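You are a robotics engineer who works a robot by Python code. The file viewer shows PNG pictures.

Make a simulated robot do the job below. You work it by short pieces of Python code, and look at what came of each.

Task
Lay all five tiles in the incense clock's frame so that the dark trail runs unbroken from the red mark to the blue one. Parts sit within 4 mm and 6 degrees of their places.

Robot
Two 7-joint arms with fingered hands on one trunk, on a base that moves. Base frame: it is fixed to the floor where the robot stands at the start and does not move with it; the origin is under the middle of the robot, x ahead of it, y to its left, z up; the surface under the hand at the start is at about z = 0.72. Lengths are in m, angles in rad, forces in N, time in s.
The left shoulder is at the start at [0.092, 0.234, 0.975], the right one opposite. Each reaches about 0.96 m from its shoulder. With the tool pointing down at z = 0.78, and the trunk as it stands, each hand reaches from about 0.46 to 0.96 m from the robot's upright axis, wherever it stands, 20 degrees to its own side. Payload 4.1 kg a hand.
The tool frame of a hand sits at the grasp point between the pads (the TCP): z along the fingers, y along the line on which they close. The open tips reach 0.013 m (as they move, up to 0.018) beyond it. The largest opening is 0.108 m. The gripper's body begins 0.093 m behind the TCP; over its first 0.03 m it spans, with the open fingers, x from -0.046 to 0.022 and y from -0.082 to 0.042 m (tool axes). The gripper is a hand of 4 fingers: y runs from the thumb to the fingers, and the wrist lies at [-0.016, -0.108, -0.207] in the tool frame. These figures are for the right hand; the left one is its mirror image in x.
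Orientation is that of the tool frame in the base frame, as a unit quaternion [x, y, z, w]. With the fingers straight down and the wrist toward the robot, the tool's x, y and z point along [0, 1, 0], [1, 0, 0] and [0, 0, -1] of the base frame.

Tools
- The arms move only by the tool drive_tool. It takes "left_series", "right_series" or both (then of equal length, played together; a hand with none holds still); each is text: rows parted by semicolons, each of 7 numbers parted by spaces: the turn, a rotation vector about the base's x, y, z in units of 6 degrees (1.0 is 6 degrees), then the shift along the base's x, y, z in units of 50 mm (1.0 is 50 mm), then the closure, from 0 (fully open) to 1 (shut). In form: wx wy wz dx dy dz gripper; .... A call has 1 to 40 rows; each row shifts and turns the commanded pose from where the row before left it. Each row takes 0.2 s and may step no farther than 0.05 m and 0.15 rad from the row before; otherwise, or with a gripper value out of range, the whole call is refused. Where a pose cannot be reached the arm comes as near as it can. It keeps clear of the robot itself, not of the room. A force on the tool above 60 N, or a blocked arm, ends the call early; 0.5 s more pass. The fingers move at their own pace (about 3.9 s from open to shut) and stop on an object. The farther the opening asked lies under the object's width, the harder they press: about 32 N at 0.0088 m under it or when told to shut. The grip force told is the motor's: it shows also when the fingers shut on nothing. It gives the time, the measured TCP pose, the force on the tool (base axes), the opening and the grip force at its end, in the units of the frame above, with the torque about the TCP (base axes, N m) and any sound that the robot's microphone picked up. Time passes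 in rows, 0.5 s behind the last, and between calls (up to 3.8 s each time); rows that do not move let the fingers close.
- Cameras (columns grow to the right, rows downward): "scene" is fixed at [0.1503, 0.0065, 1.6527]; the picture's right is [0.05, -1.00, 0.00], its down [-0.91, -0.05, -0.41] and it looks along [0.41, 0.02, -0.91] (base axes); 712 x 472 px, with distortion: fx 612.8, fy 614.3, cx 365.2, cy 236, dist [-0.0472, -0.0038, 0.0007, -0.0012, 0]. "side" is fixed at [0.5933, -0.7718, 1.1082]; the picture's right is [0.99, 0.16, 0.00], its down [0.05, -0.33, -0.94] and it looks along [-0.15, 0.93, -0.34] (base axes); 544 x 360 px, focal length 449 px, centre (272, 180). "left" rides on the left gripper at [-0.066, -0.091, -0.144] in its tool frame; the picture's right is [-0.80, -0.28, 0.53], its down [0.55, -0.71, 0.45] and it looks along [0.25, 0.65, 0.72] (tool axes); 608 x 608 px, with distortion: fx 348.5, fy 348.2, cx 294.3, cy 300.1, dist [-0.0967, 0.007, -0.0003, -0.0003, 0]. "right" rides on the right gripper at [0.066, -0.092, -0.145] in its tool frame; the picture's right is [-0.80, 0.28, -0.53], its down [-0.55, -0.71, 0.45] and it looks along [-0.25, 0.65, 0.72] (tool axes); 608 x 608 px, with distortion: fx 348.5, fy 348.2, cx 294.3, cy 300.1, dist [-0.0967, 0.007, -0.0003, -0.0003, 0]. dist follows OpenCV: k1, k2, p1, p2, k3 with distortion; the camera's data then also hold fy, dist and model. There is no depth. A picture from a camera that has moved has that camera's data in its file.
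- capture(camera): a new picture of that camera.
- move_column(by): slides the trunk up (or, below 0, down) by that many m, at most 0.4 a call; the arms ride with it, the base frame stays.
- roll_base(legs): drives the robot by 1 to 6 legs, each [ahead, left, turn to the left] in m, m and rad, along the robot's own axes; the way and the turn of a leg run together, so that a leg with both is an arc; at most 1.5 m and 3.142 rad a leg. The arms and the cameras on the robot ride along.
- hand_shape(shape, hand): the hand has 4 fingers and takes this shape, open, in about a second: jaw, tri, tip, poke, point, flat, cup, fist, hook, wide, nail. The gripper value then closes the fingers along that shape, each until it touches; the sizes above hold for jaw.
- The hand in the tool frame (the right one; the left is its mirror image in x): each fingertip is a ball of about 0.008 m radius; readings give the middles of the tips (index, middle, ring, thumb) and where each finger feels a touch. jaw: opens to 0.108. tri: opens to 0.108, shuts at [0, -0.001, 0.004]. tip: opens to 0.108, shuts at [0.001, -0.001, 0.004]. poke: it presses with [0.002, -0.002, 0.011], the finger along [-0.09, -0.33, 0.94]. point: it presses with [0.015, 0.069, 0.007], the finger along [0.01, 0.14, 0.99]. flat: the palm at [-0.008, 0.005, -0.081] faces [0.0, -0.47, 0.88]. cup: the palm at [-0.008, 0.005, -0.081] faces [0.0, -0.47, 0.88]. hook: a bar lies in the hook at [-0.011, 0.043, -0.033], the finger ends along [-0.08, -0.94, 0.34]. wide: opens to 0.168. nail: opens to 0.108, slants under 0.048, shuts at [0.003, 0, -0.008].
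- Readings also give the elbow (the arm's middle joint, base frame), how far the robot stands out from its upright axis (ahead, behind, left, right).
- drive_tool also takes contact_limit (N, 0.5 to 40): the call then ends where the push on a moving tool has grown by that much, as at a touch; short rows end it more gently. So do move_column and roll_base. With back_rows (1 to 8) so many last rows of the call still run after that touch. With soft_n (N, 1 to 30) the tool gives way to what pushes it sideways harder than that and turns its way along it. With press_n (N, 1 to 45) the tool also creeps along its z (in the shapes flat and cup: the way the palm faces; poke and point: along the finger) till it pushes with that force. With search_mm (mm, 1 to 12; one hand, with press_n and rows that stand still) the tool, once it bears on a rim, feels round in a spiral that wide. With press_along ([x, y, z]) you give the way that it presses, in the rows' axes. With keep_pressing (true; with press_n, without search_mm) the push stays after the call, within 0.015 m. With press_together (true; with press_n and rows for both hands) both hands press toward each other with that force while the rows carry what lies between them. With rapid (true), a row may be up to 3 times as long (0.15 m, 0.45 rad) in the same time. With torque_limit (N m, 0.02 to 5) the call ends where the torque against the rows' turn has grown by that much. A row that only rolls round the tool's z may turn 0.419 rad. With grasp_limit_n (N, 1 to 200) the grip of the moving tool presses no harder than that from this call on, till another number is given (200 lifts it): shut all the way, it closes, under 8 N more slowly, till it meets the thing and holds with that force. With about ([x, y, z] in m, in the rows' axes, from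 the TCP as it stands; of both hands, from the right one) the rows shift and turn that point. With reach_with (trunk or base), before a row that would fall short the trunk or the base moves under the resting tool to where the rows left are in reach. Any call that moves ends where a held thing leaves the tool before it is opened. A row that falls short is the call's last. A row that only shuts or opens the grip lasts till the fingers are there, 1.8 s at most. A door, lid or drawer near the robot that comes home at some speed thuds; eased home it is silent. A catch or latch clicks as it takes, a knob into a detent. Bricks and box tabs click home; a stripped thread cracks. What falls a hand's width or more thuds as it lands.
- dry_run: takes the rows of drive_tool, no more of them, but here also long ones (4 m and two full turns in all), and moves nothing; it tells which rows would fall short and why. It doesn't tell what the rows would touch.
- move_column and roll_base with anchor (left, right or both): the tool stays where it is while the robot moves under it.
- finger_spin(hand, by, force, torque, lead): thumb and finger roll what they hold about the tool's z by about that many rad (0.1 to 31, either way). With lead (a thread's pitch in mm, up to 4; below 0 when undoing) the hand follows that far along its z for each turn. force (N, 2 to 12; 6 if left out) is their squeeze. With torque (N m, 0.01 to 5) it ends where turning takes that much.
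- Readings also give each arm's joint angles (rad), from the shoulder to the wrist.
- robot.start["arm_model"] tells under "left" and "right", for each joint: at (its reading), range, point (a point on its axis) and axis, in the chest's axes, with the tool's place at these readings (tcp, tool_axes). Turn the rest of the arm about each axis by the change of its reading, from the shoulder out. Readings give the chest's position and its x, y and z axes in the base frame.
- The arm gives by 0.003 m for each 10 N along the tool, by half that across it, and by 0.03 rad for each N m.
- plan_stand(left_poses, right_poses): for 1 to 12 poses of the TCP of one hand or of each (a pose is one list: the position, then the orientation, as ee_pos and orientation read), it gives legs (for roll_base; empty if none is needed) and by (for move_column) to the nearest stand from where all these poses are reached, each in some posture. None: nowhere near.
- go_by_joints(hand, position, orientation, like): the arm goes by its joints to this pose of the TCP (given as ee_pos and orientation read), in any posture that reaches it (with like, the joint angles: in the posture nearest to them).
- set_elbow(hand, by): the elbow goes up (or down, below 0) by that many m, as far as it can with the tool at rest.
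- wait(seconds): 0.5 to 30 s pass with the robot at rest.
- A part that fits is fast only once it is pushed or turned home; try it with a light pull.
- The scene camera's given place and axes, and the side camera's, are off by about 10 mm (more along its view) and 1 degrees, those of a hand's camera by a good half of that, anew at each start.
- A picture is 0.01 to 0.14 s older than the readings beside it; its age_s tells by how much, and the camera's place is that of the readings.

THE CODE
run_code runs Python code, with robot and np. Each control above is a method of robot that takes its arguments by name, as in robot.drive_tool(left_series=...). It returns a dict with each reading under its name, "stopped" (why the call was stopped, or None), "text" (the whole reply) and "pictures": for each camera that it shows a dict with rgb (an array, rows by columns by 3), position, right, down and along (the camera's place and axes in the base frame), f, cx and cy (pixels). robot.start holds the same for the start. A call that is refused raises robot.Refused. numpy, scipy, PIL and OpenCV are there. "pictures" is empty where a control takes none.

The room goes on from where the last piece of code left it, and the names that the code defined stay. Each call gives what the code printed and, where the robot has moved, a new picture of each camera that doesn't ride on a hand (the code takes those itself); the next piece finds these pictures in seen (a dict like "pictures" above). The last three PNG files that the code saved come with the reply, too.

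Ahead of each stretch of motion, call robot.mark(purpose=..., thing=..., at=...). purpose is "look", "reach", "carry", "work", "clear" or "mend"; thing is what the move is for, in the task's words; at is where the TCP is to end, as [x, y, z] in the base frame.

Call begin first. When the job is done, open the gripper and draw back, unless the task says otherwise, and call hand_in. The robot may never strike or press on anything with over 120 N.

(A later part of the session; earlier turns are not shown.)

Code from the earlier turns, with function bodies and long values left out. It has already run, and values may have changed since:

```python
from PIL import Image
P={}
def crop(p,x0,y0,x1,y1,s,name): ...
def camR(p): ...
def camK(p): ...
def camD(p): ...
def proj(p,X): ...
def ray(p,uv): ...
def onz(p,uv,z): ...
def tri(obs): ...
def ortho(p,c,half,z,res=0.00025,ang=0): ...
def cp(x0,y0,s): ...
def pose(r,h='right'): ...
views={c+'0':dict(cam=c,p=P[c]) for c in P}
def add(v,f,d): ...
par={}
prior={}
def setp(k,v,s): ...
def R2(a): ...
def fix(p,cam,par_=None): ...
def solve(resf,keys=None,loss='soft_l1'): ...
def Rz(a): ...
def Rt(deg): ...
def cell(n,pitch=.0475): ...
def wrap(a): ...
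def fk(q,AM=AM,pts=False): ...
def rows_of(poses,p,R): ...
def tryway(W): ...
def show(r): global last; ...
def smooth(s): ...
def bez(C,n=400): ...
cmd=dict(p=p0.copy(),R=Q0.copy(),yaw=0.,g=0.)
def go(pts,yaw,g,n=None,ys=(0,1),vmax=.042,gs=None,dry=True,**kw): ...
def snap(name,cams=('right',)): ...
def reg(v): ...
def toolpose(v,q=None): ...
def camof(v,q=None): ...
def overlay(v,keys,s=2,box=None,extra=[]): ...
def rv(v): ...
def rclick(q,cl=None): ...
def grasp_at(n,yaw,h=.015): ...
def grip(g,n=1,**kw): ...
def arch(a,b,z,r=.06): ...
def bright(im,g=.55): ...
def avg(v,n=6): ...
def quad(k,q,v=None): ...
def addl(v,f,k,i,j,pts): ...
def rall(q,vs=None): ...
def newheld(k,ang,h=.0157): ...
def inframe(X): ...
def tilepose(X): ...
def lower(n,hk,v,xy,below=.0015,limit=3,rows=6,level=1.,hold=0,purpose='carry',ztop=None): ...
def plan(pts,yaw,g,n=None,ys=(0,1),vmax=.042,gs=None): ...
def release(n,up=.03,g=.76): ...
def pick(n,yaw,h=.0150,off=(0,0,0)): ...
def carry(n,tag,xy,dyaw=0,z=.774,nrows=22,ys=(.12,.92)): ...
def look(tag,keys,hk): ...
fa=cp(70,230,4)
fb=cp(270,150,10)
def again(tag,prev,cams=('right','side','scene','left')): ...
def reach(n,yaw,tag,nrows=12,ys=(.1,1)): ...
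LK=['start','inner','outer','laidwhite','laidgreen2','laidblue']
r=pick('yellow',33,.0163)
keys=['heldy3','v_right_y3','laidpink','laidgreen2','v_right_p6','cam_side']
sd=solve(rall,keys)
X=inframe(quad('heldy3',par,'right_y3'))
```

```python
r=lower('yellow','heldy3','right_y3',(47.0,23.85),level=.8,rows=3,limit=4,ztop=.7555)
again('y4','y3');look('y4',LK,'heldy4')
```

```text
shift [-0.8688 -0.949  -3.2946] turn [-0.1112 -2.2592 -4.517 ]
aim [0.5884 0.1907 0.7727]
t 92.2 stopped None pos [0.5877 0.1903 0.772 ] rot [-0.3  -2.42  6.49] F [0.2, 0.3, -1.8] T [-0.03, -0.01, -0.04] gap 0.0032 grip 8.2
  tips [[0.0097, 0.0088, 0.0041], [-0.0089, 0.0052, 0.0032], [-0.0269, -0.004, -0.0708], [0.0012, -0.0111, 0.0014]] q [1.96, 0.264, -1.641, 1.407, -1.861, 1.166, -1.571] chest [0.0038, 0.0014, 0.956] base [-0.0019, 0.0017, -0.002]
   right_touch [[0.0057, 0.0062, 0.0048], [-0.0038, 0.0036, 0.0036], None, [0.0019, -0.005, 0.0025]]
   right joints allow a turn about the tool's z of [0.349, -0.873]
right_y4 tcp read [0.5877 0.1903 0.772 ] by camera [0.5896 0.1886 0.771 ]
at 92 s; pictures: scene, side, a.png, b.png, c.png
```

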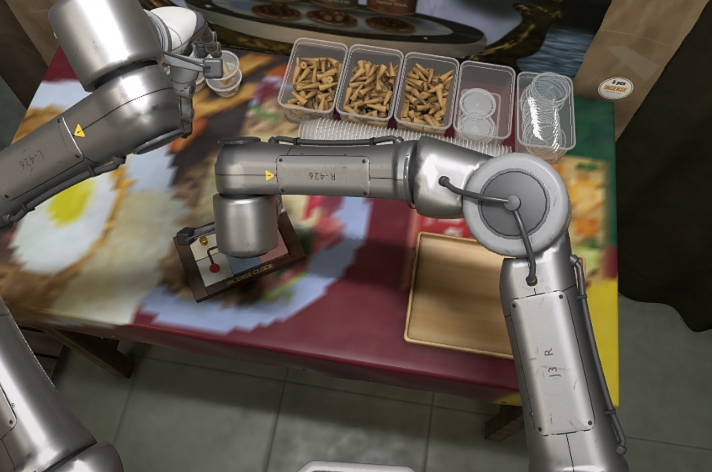

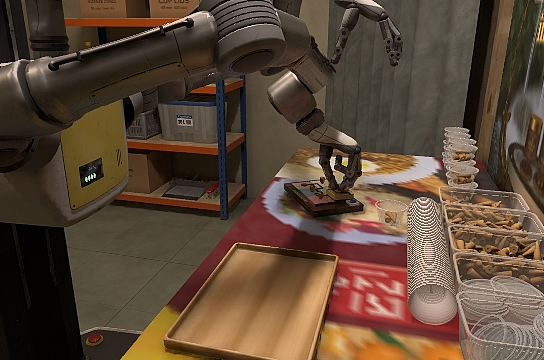

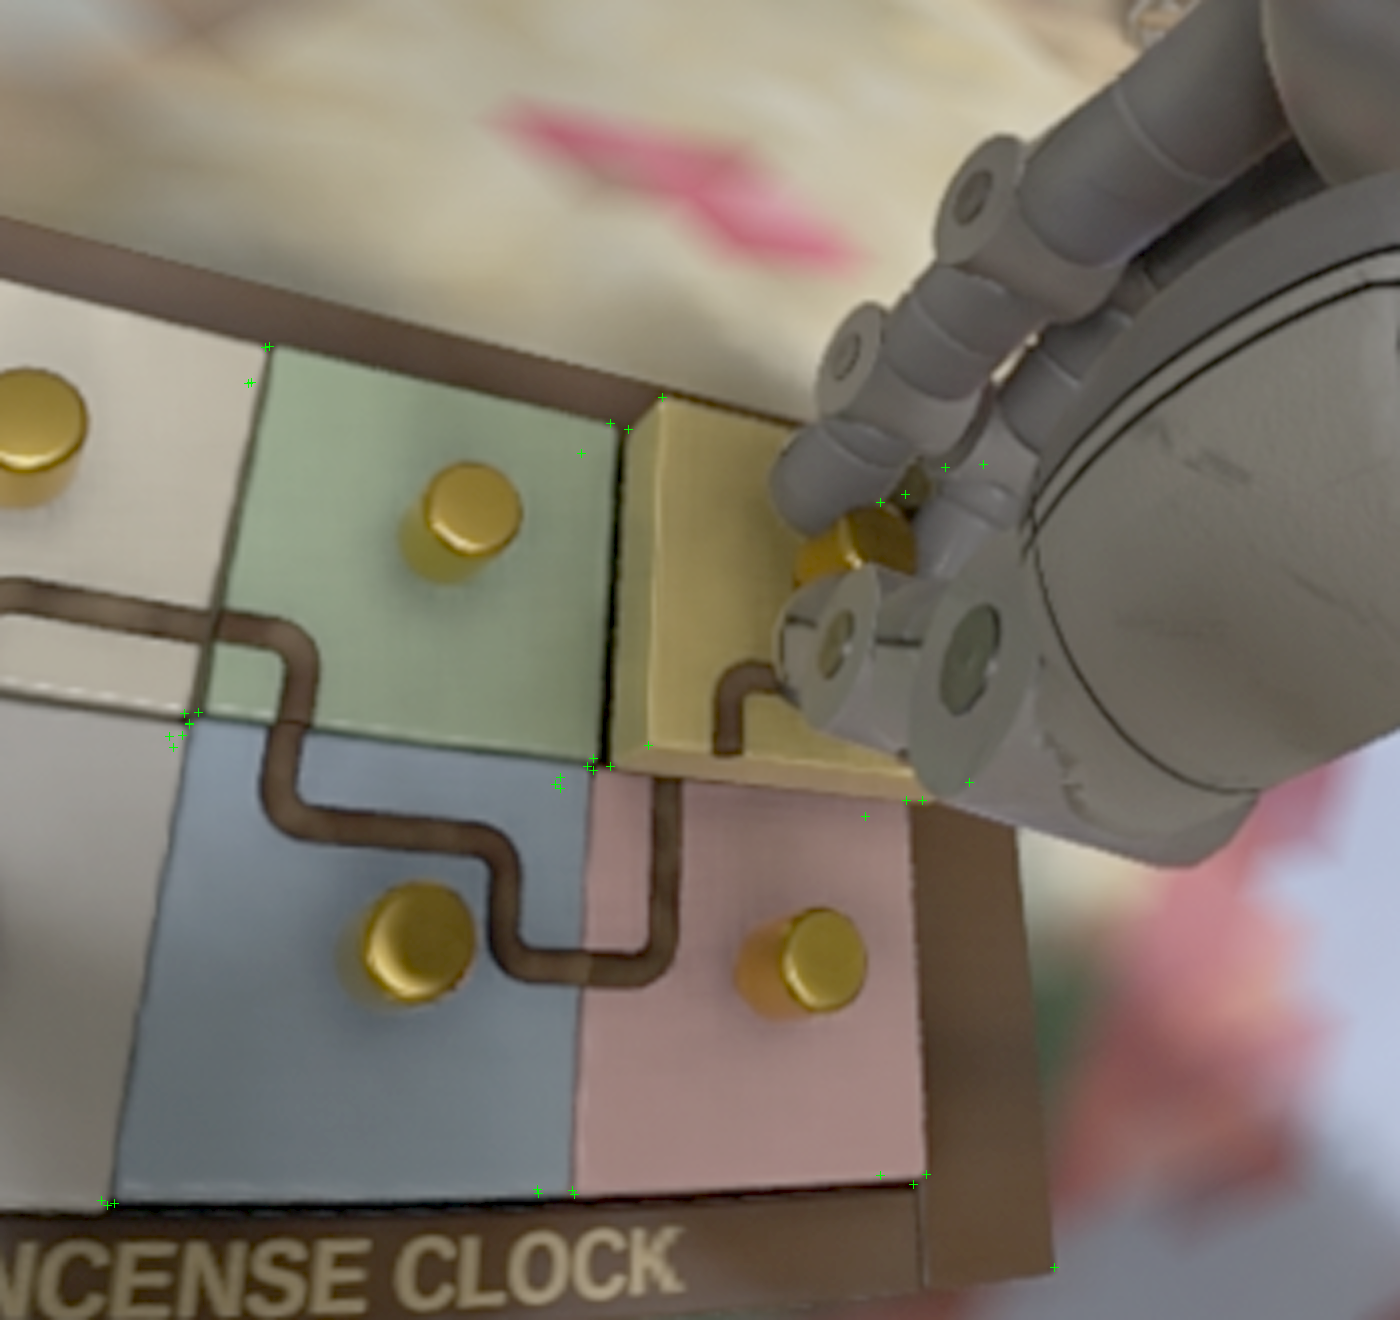

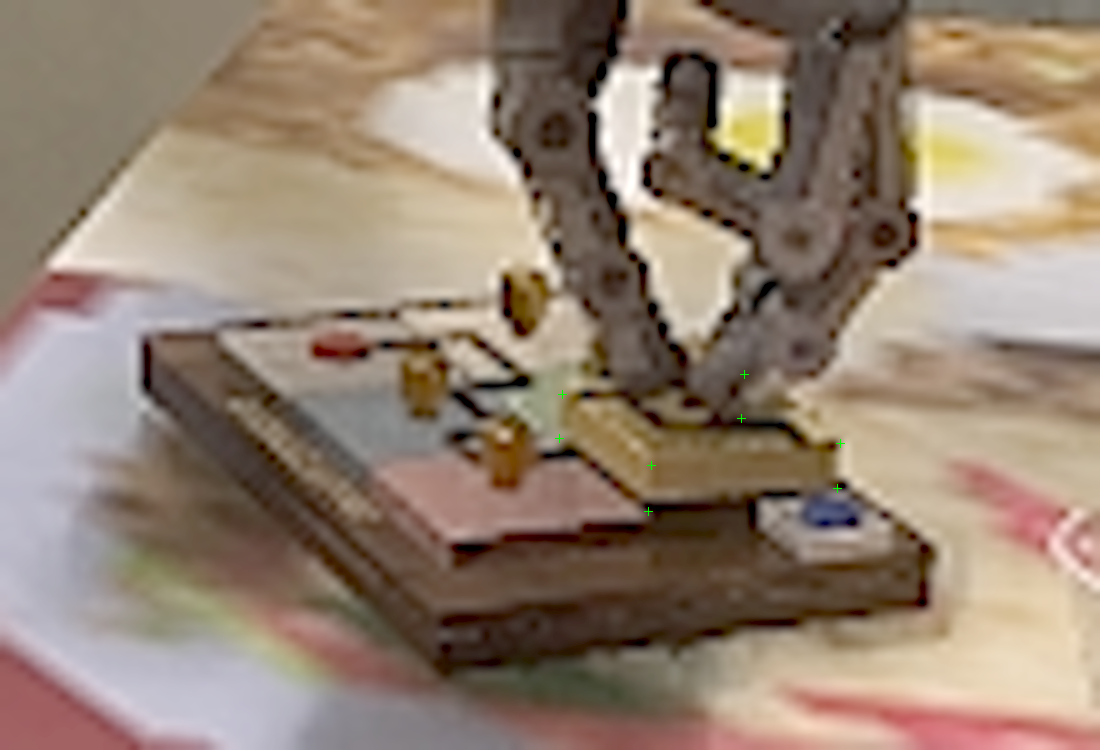

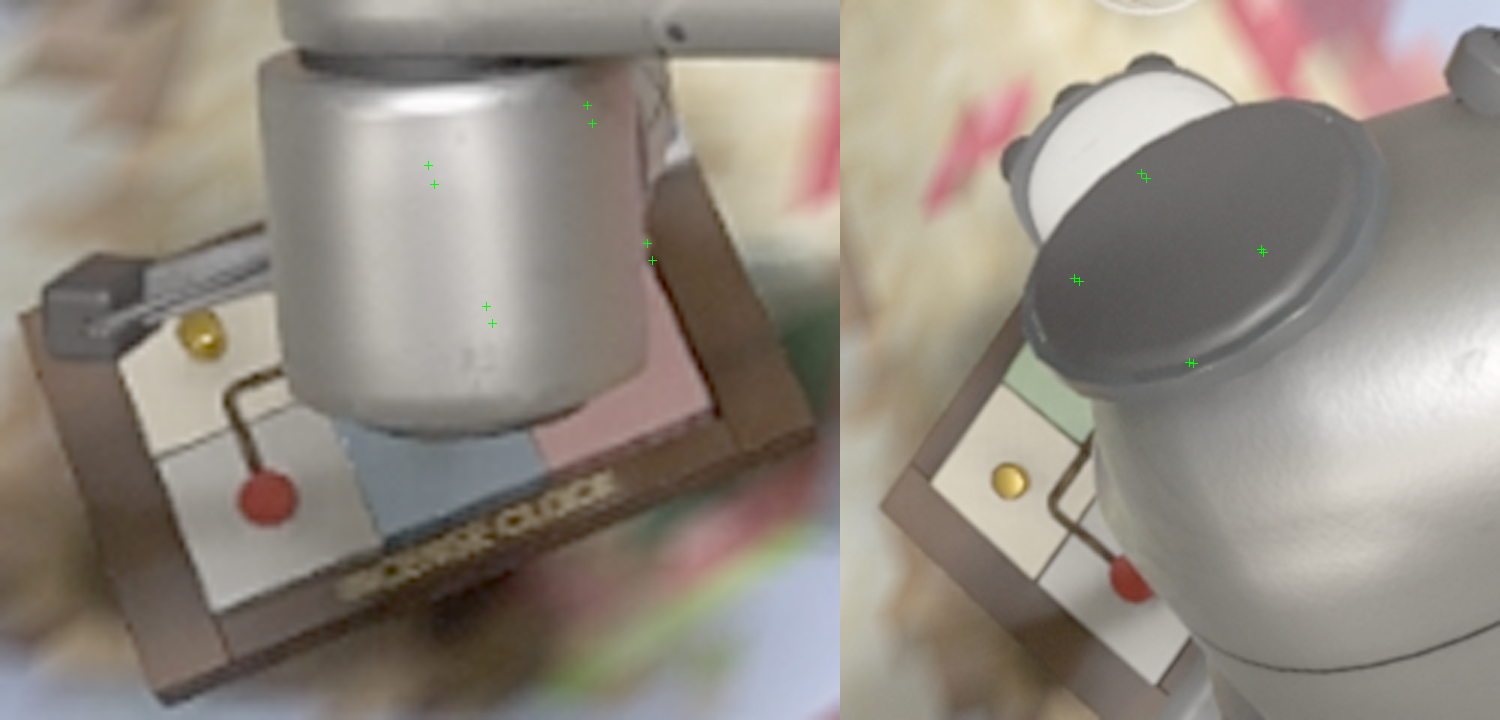

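```python
add('right_y4',fa,dict(heldy3=[None,None,(663,396),(647,746),None,None,(627,429),(610,769)],laidpink=[(595,770),(575,1195),(927,1178),None],laidgreen2=[(205,714),(599,761),(617,426),(273,344)],laidblue=[(591,766),(195,720),(115,1205),None],inner=[None,None,None,(917,1188)],outer=[None,None,None,(1056,1270)]))
addl('right_y4',fa,'heldy3',1,2,[(785,428)]);addl('right_y4',fa,'heldy3',3,0,[(910,773)]);addl('right_y4',fa,'heldy3',7,4,[(880,799)]);addl('right_y4',fa,'outer',0,3,[(1016,830)]);addl('right_y4',fa,'outer',0,1,[(10,217),(650,381)])
add('side_y4',fb,dict(heldy3=[(652,458),(836,440),None,(562,396),(650,506),(836,487)]))
sd=solve(lambda q:rall(q,['right_y3','side_y3','right_y4','side_y4']),['heldy3','v_right_y3','v_right_y4'])
X=inframe(quad('heldy3',par,'right_y4'));print(X.round(1),X.mean(0))
print((rall(par,['right_y4'])*.4).round(1),(rall(par,['side_y4'])*.4).round(1))
print('green edge',inframe(onz(camof('right_y4'),[fa(599,761),fa(617,426)],par['zlaid'][0])),'pink edge',inframe(onz(camof('right_y3'),[fa(590,766),fa(700,786),fa(885,821)],par['zlaid'][0])))
print('far rim',inframe(onz(camof('right_w8'),[cp(110,270,4)(660,320),cp(110,270,4)(750,312)],par['zf'][0])))
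```

```text
[[ 70.1  -0.2 756.1]
 [ 70.2  46.3 755.7]
 [ 23.7  46.4 755.8]
 [ 23.6  -0.2 756.2]
 [ 70.1  -0.3 745.3]
 [ 70.1  46.2 744.9]
 [ 23.6  46.3 745. ]
 [ 23.5  -0.3 745.4]] [ 46.8597  23.0041 750.5474]
[-0.3  0.1  0.1 -0.   0.3  0.1  0.  -0.5  0.4  0.2  0.3  0.2  0.4 -0.3 -0.8 -0.5 -0.6 -0.4 -0.5 -0.4  0.4  0.3 -0.   0.3 -0.5  1.   0.4 -0.3 -0.4 -0.2 -0.2
  0.2 -0.2 -0.7  0.7  0.6 -0.   0.3] [-0.1  0.5  0.3  0.2 -0.1 -0.3 -0.2  0.3 -0.  -0. ]
green edge [[ 23.0746   0.995  742.8469]
 [ 22.7801  47.5484 742.8469]] pink edge [[ 24.255    0.2514 742.8469]
 [ 39.6312   0.3739 742.8469]
 [ 68.1846   0.2019 742.8469]]
far rim [[-16.3115  47.903  736.5984]
 [  3.9401  47.5846 736.5984]]
at 92 s; pictures: none, as the robot has not moved
```

```python
d=np.r_[R2(par['frame'][2])@np.array([.25,.9])/1000,0];p=cmd['p']
L=[(p+d+[0,0,-z/1000],cmd['R'],1) for z in(.3,1.2,3,5.2,7.4,9.6,11.6,13,13.8)]
robot.mark(purpose='carry',thing='yellow tile',at=L[-1][0].tolist())
r=robot.drive_tool(right_series=rows_of(L,p,cmd['R']),contact_limit=4.5);cmd['p']=L[-1][0];print(cmd['p']);show(r)
if r['stopped']: cmd['p'][2]=pose(r)[0][2]
again('y5','y3');look('y5',LK,'heldy5')
```

```text
[0.5894 0.1909 0.7589]
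t 94.5 stopped None pos [0.5899 0.1904 0.7582] rot [-0.3  -2.42  6.49] F [0.8, -0.4, -1.1] T [-0.03, 0.01, -0.02] gap 0.0034 grip 8.1
  tips [[0.0097, 0.0088, 0.0041], [-0.0089, 0.0052, 0.0032], [-0.0269, -0.004, -0.0708], [0.0011, -0.0113, 0.0038]] q [1.944, 0.248, -1.653, 1.398, -1.88, 1.155, -1.559] chest [0.0037, 0.0014, 0.956] base [-0.0019, 0.0017, -0.002]
   right_touch [[0.0062, 0.0053, 0.0045], [-0.0034, 0.0027, 0.0023], None, [0.0007, -0.0055, 0.0025]]
   right joints allow a turn about the tool's z of [0.524, -0.873]
right_y5 tcp read [0.5899 0.1904 0.7582] by camera [0.5903 0.1898 0.7576]
at 94 s; pictures: scene, side, a.png, b.png, c.png
```

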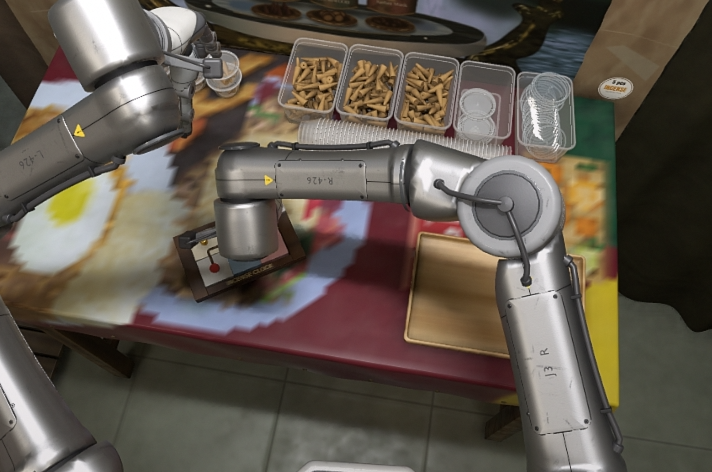

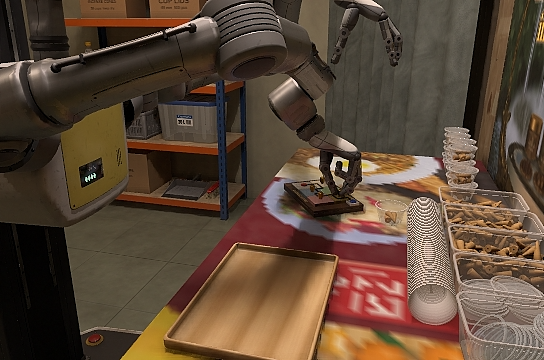

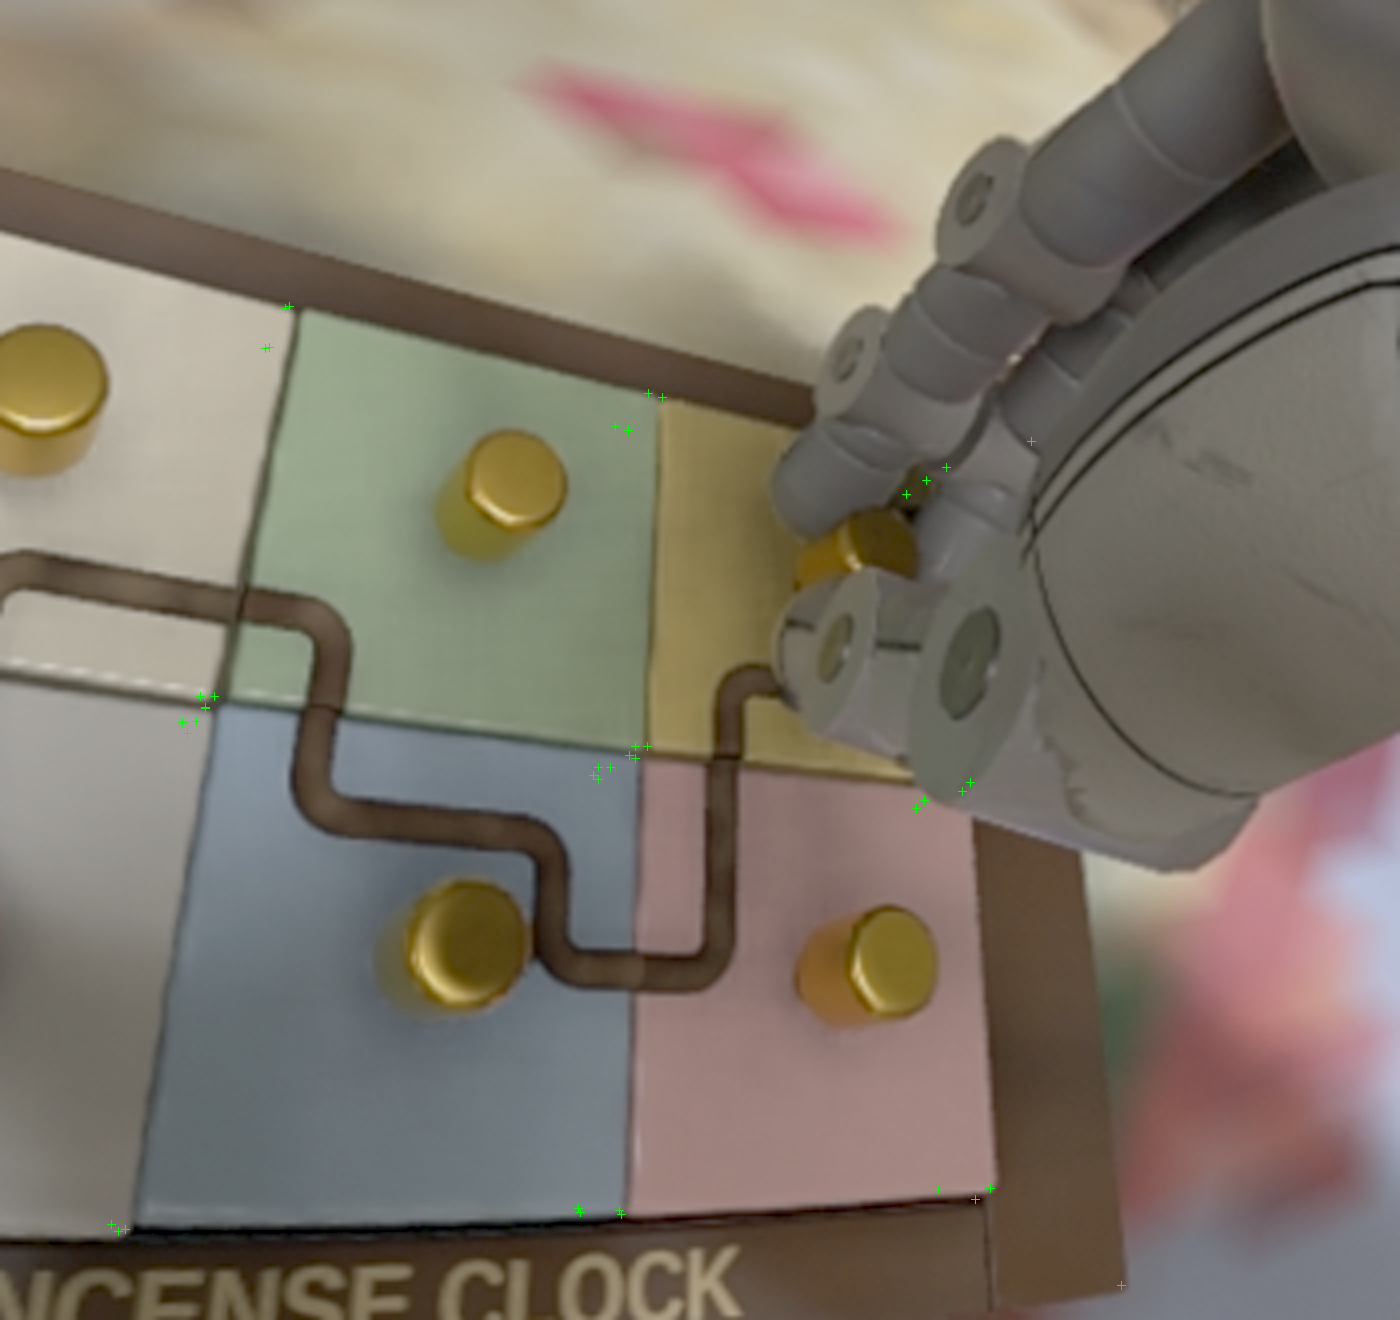

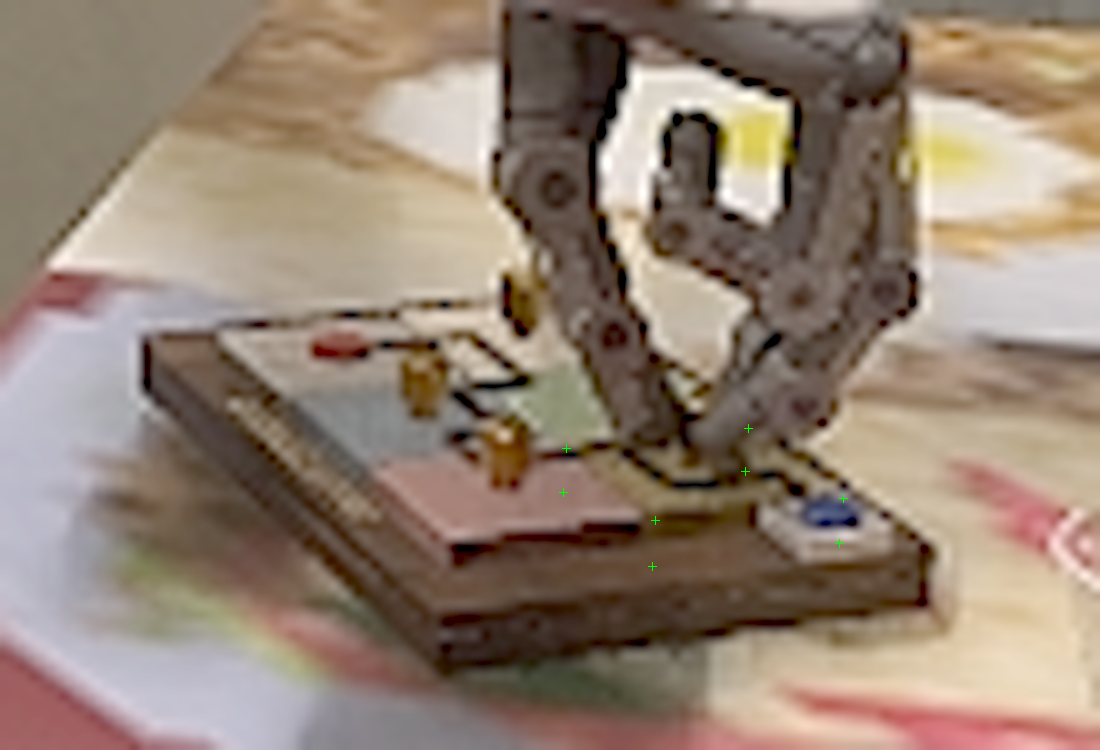

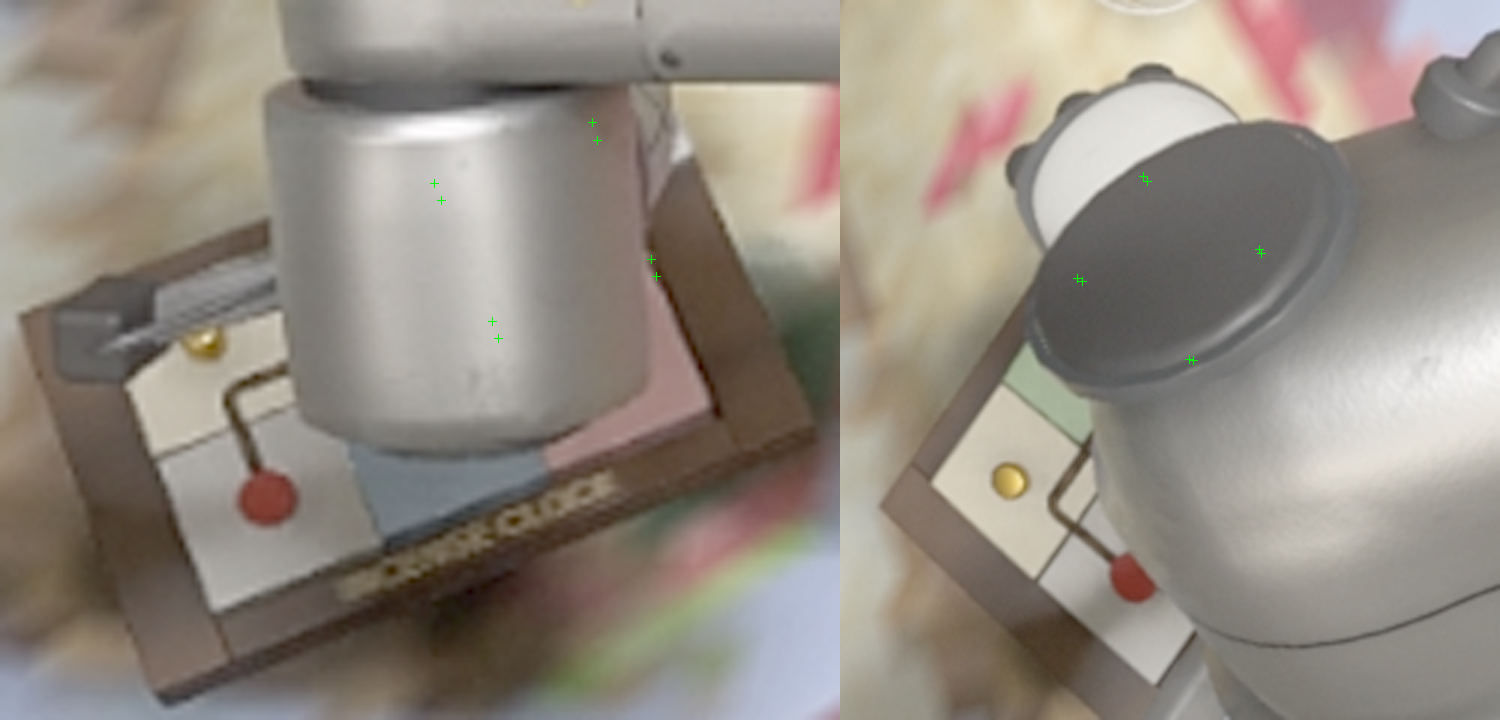

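```python
p=cmd['p'].copy();R=cmd['R'].copy();end=np.array([.56,-.06,.90])
L=plan(bez([p,p+[0,0,.06],p+[0,0,.12],p+[0,-.02,.14],end]),0,0,n=17)
L=[(p,R,.84)]+[(q,Q,.84 if q[2]<p[2]+.035 else 0.) for q,Q,g in L]
s=rows_of(L,p,R);t=robot.dry_run(right_series=s)['text'];assert t.startswith('every row'),t
robot.mark(purpose='clear',thing='yellow tile',at=end.tolist())
show(robot.drive_tool(right_series=s));cmd.update(p=end,R=L[-1][1],yaw=0,g=0)
snap('end',('left','side','scene','right'));avg('left_end');avg('side_end')
f=par['frame']
Image.fromarray(ortho(camof('left_end'),f[:2],.105,par['zlaid'][0],res=.0002,ang=f[2]+np.pi/2)[180:870]).save('a.png')
crop(bright(views['side_end']['p']['rgb'],.7),270,160,380,225,10,'b.png')
Image.fromarray(np.clip(np.abs(views['scene_end']['p']['rgb'].astype(int)-P['scene']['rgb'])*2,0,255).astype(np.uint8)).save('c.png')
```

```text
t 99.4 stopped None pos [ 0.5605 -0.0605  0.9015] rot [-0.16 -0.16  0.  ] F [-0.3, 0.8, 0.6] T [-0.01, 0.0, -0.01] gap 0.1045 grip 0.0
  tips [[0.0089, 0.0605, 0.0039], [-0.0089, 0.061, 0.0035], [-0.0269, -0.0083, -0.0604], [-0.0071, -0.0615, 0.0018]] q [2.044, 0.97, -1.597, 1.916, -1.698, 1.258, -1.714] chest [0.0037, 0.0, 0.9543] base [-0.0019, 0.0017, -0.002]
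   right joints allow a turn about the tool's z of [5.585, -0.873]
at 99 s; pictures: scene, side, a.png, b.png, c.png
```

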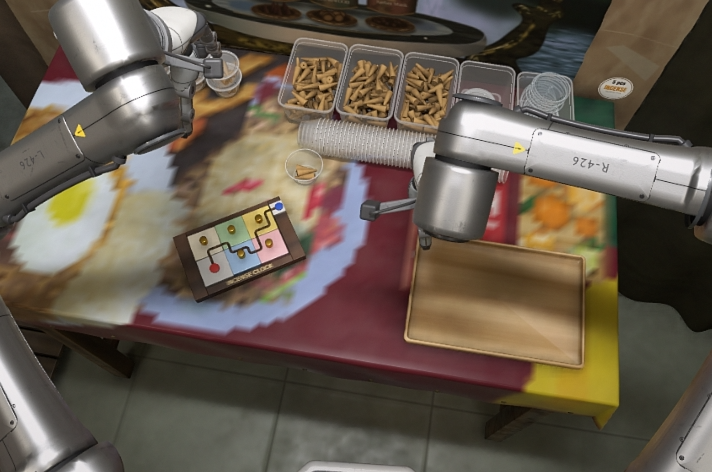

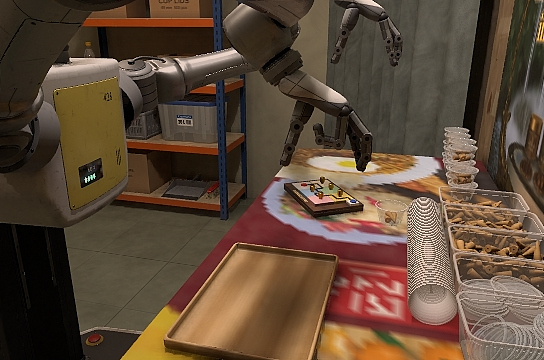

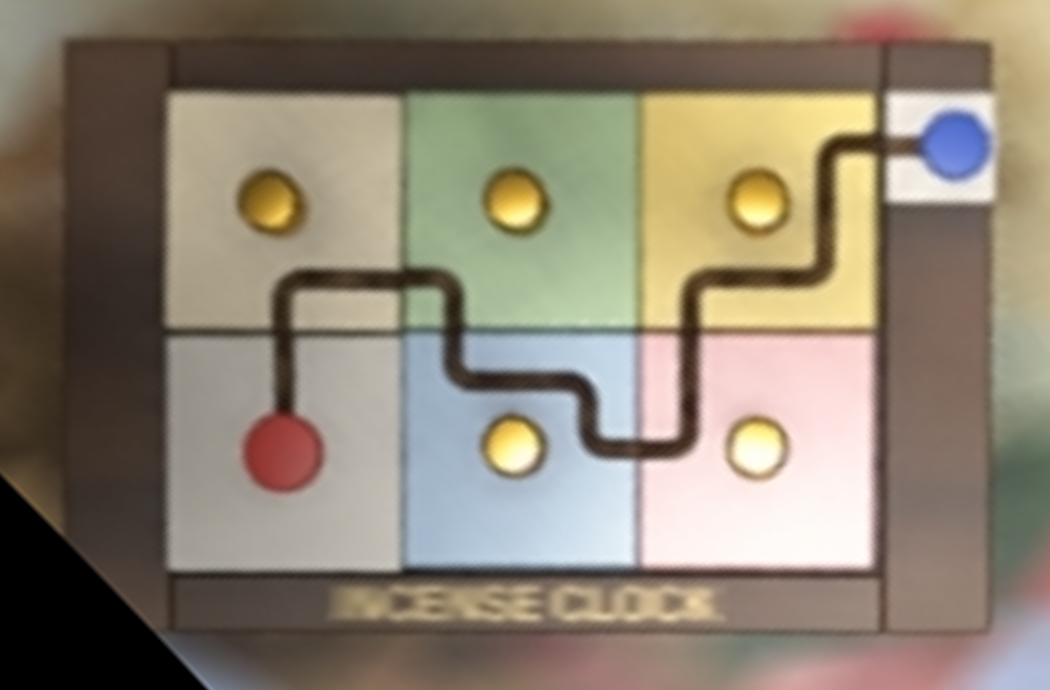

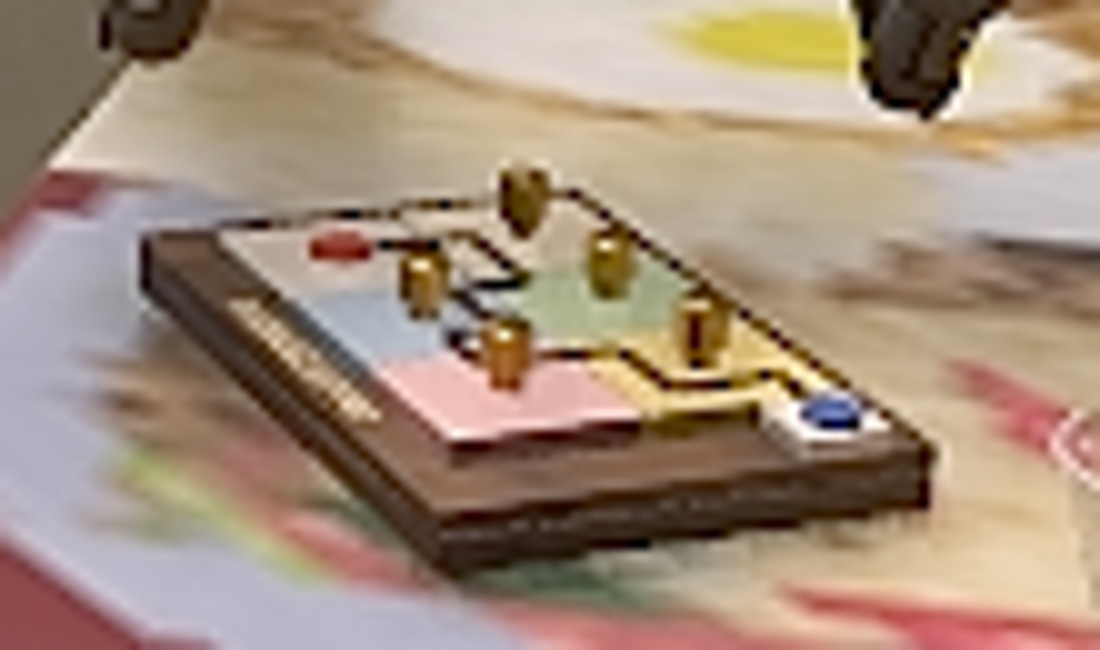

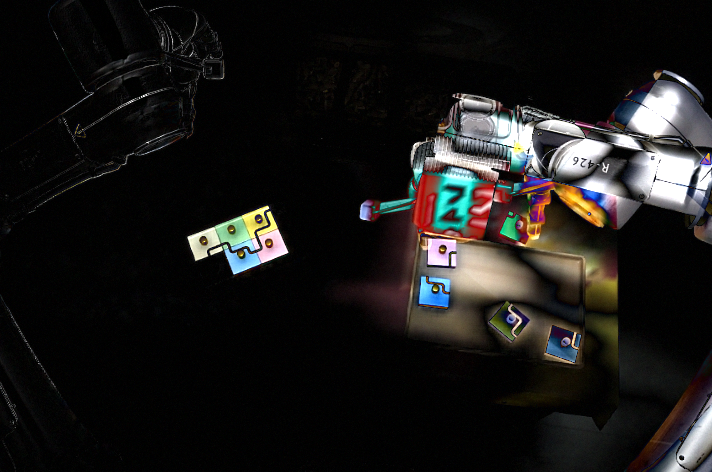

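Request:
hand_in()

```text
Handed in.
```

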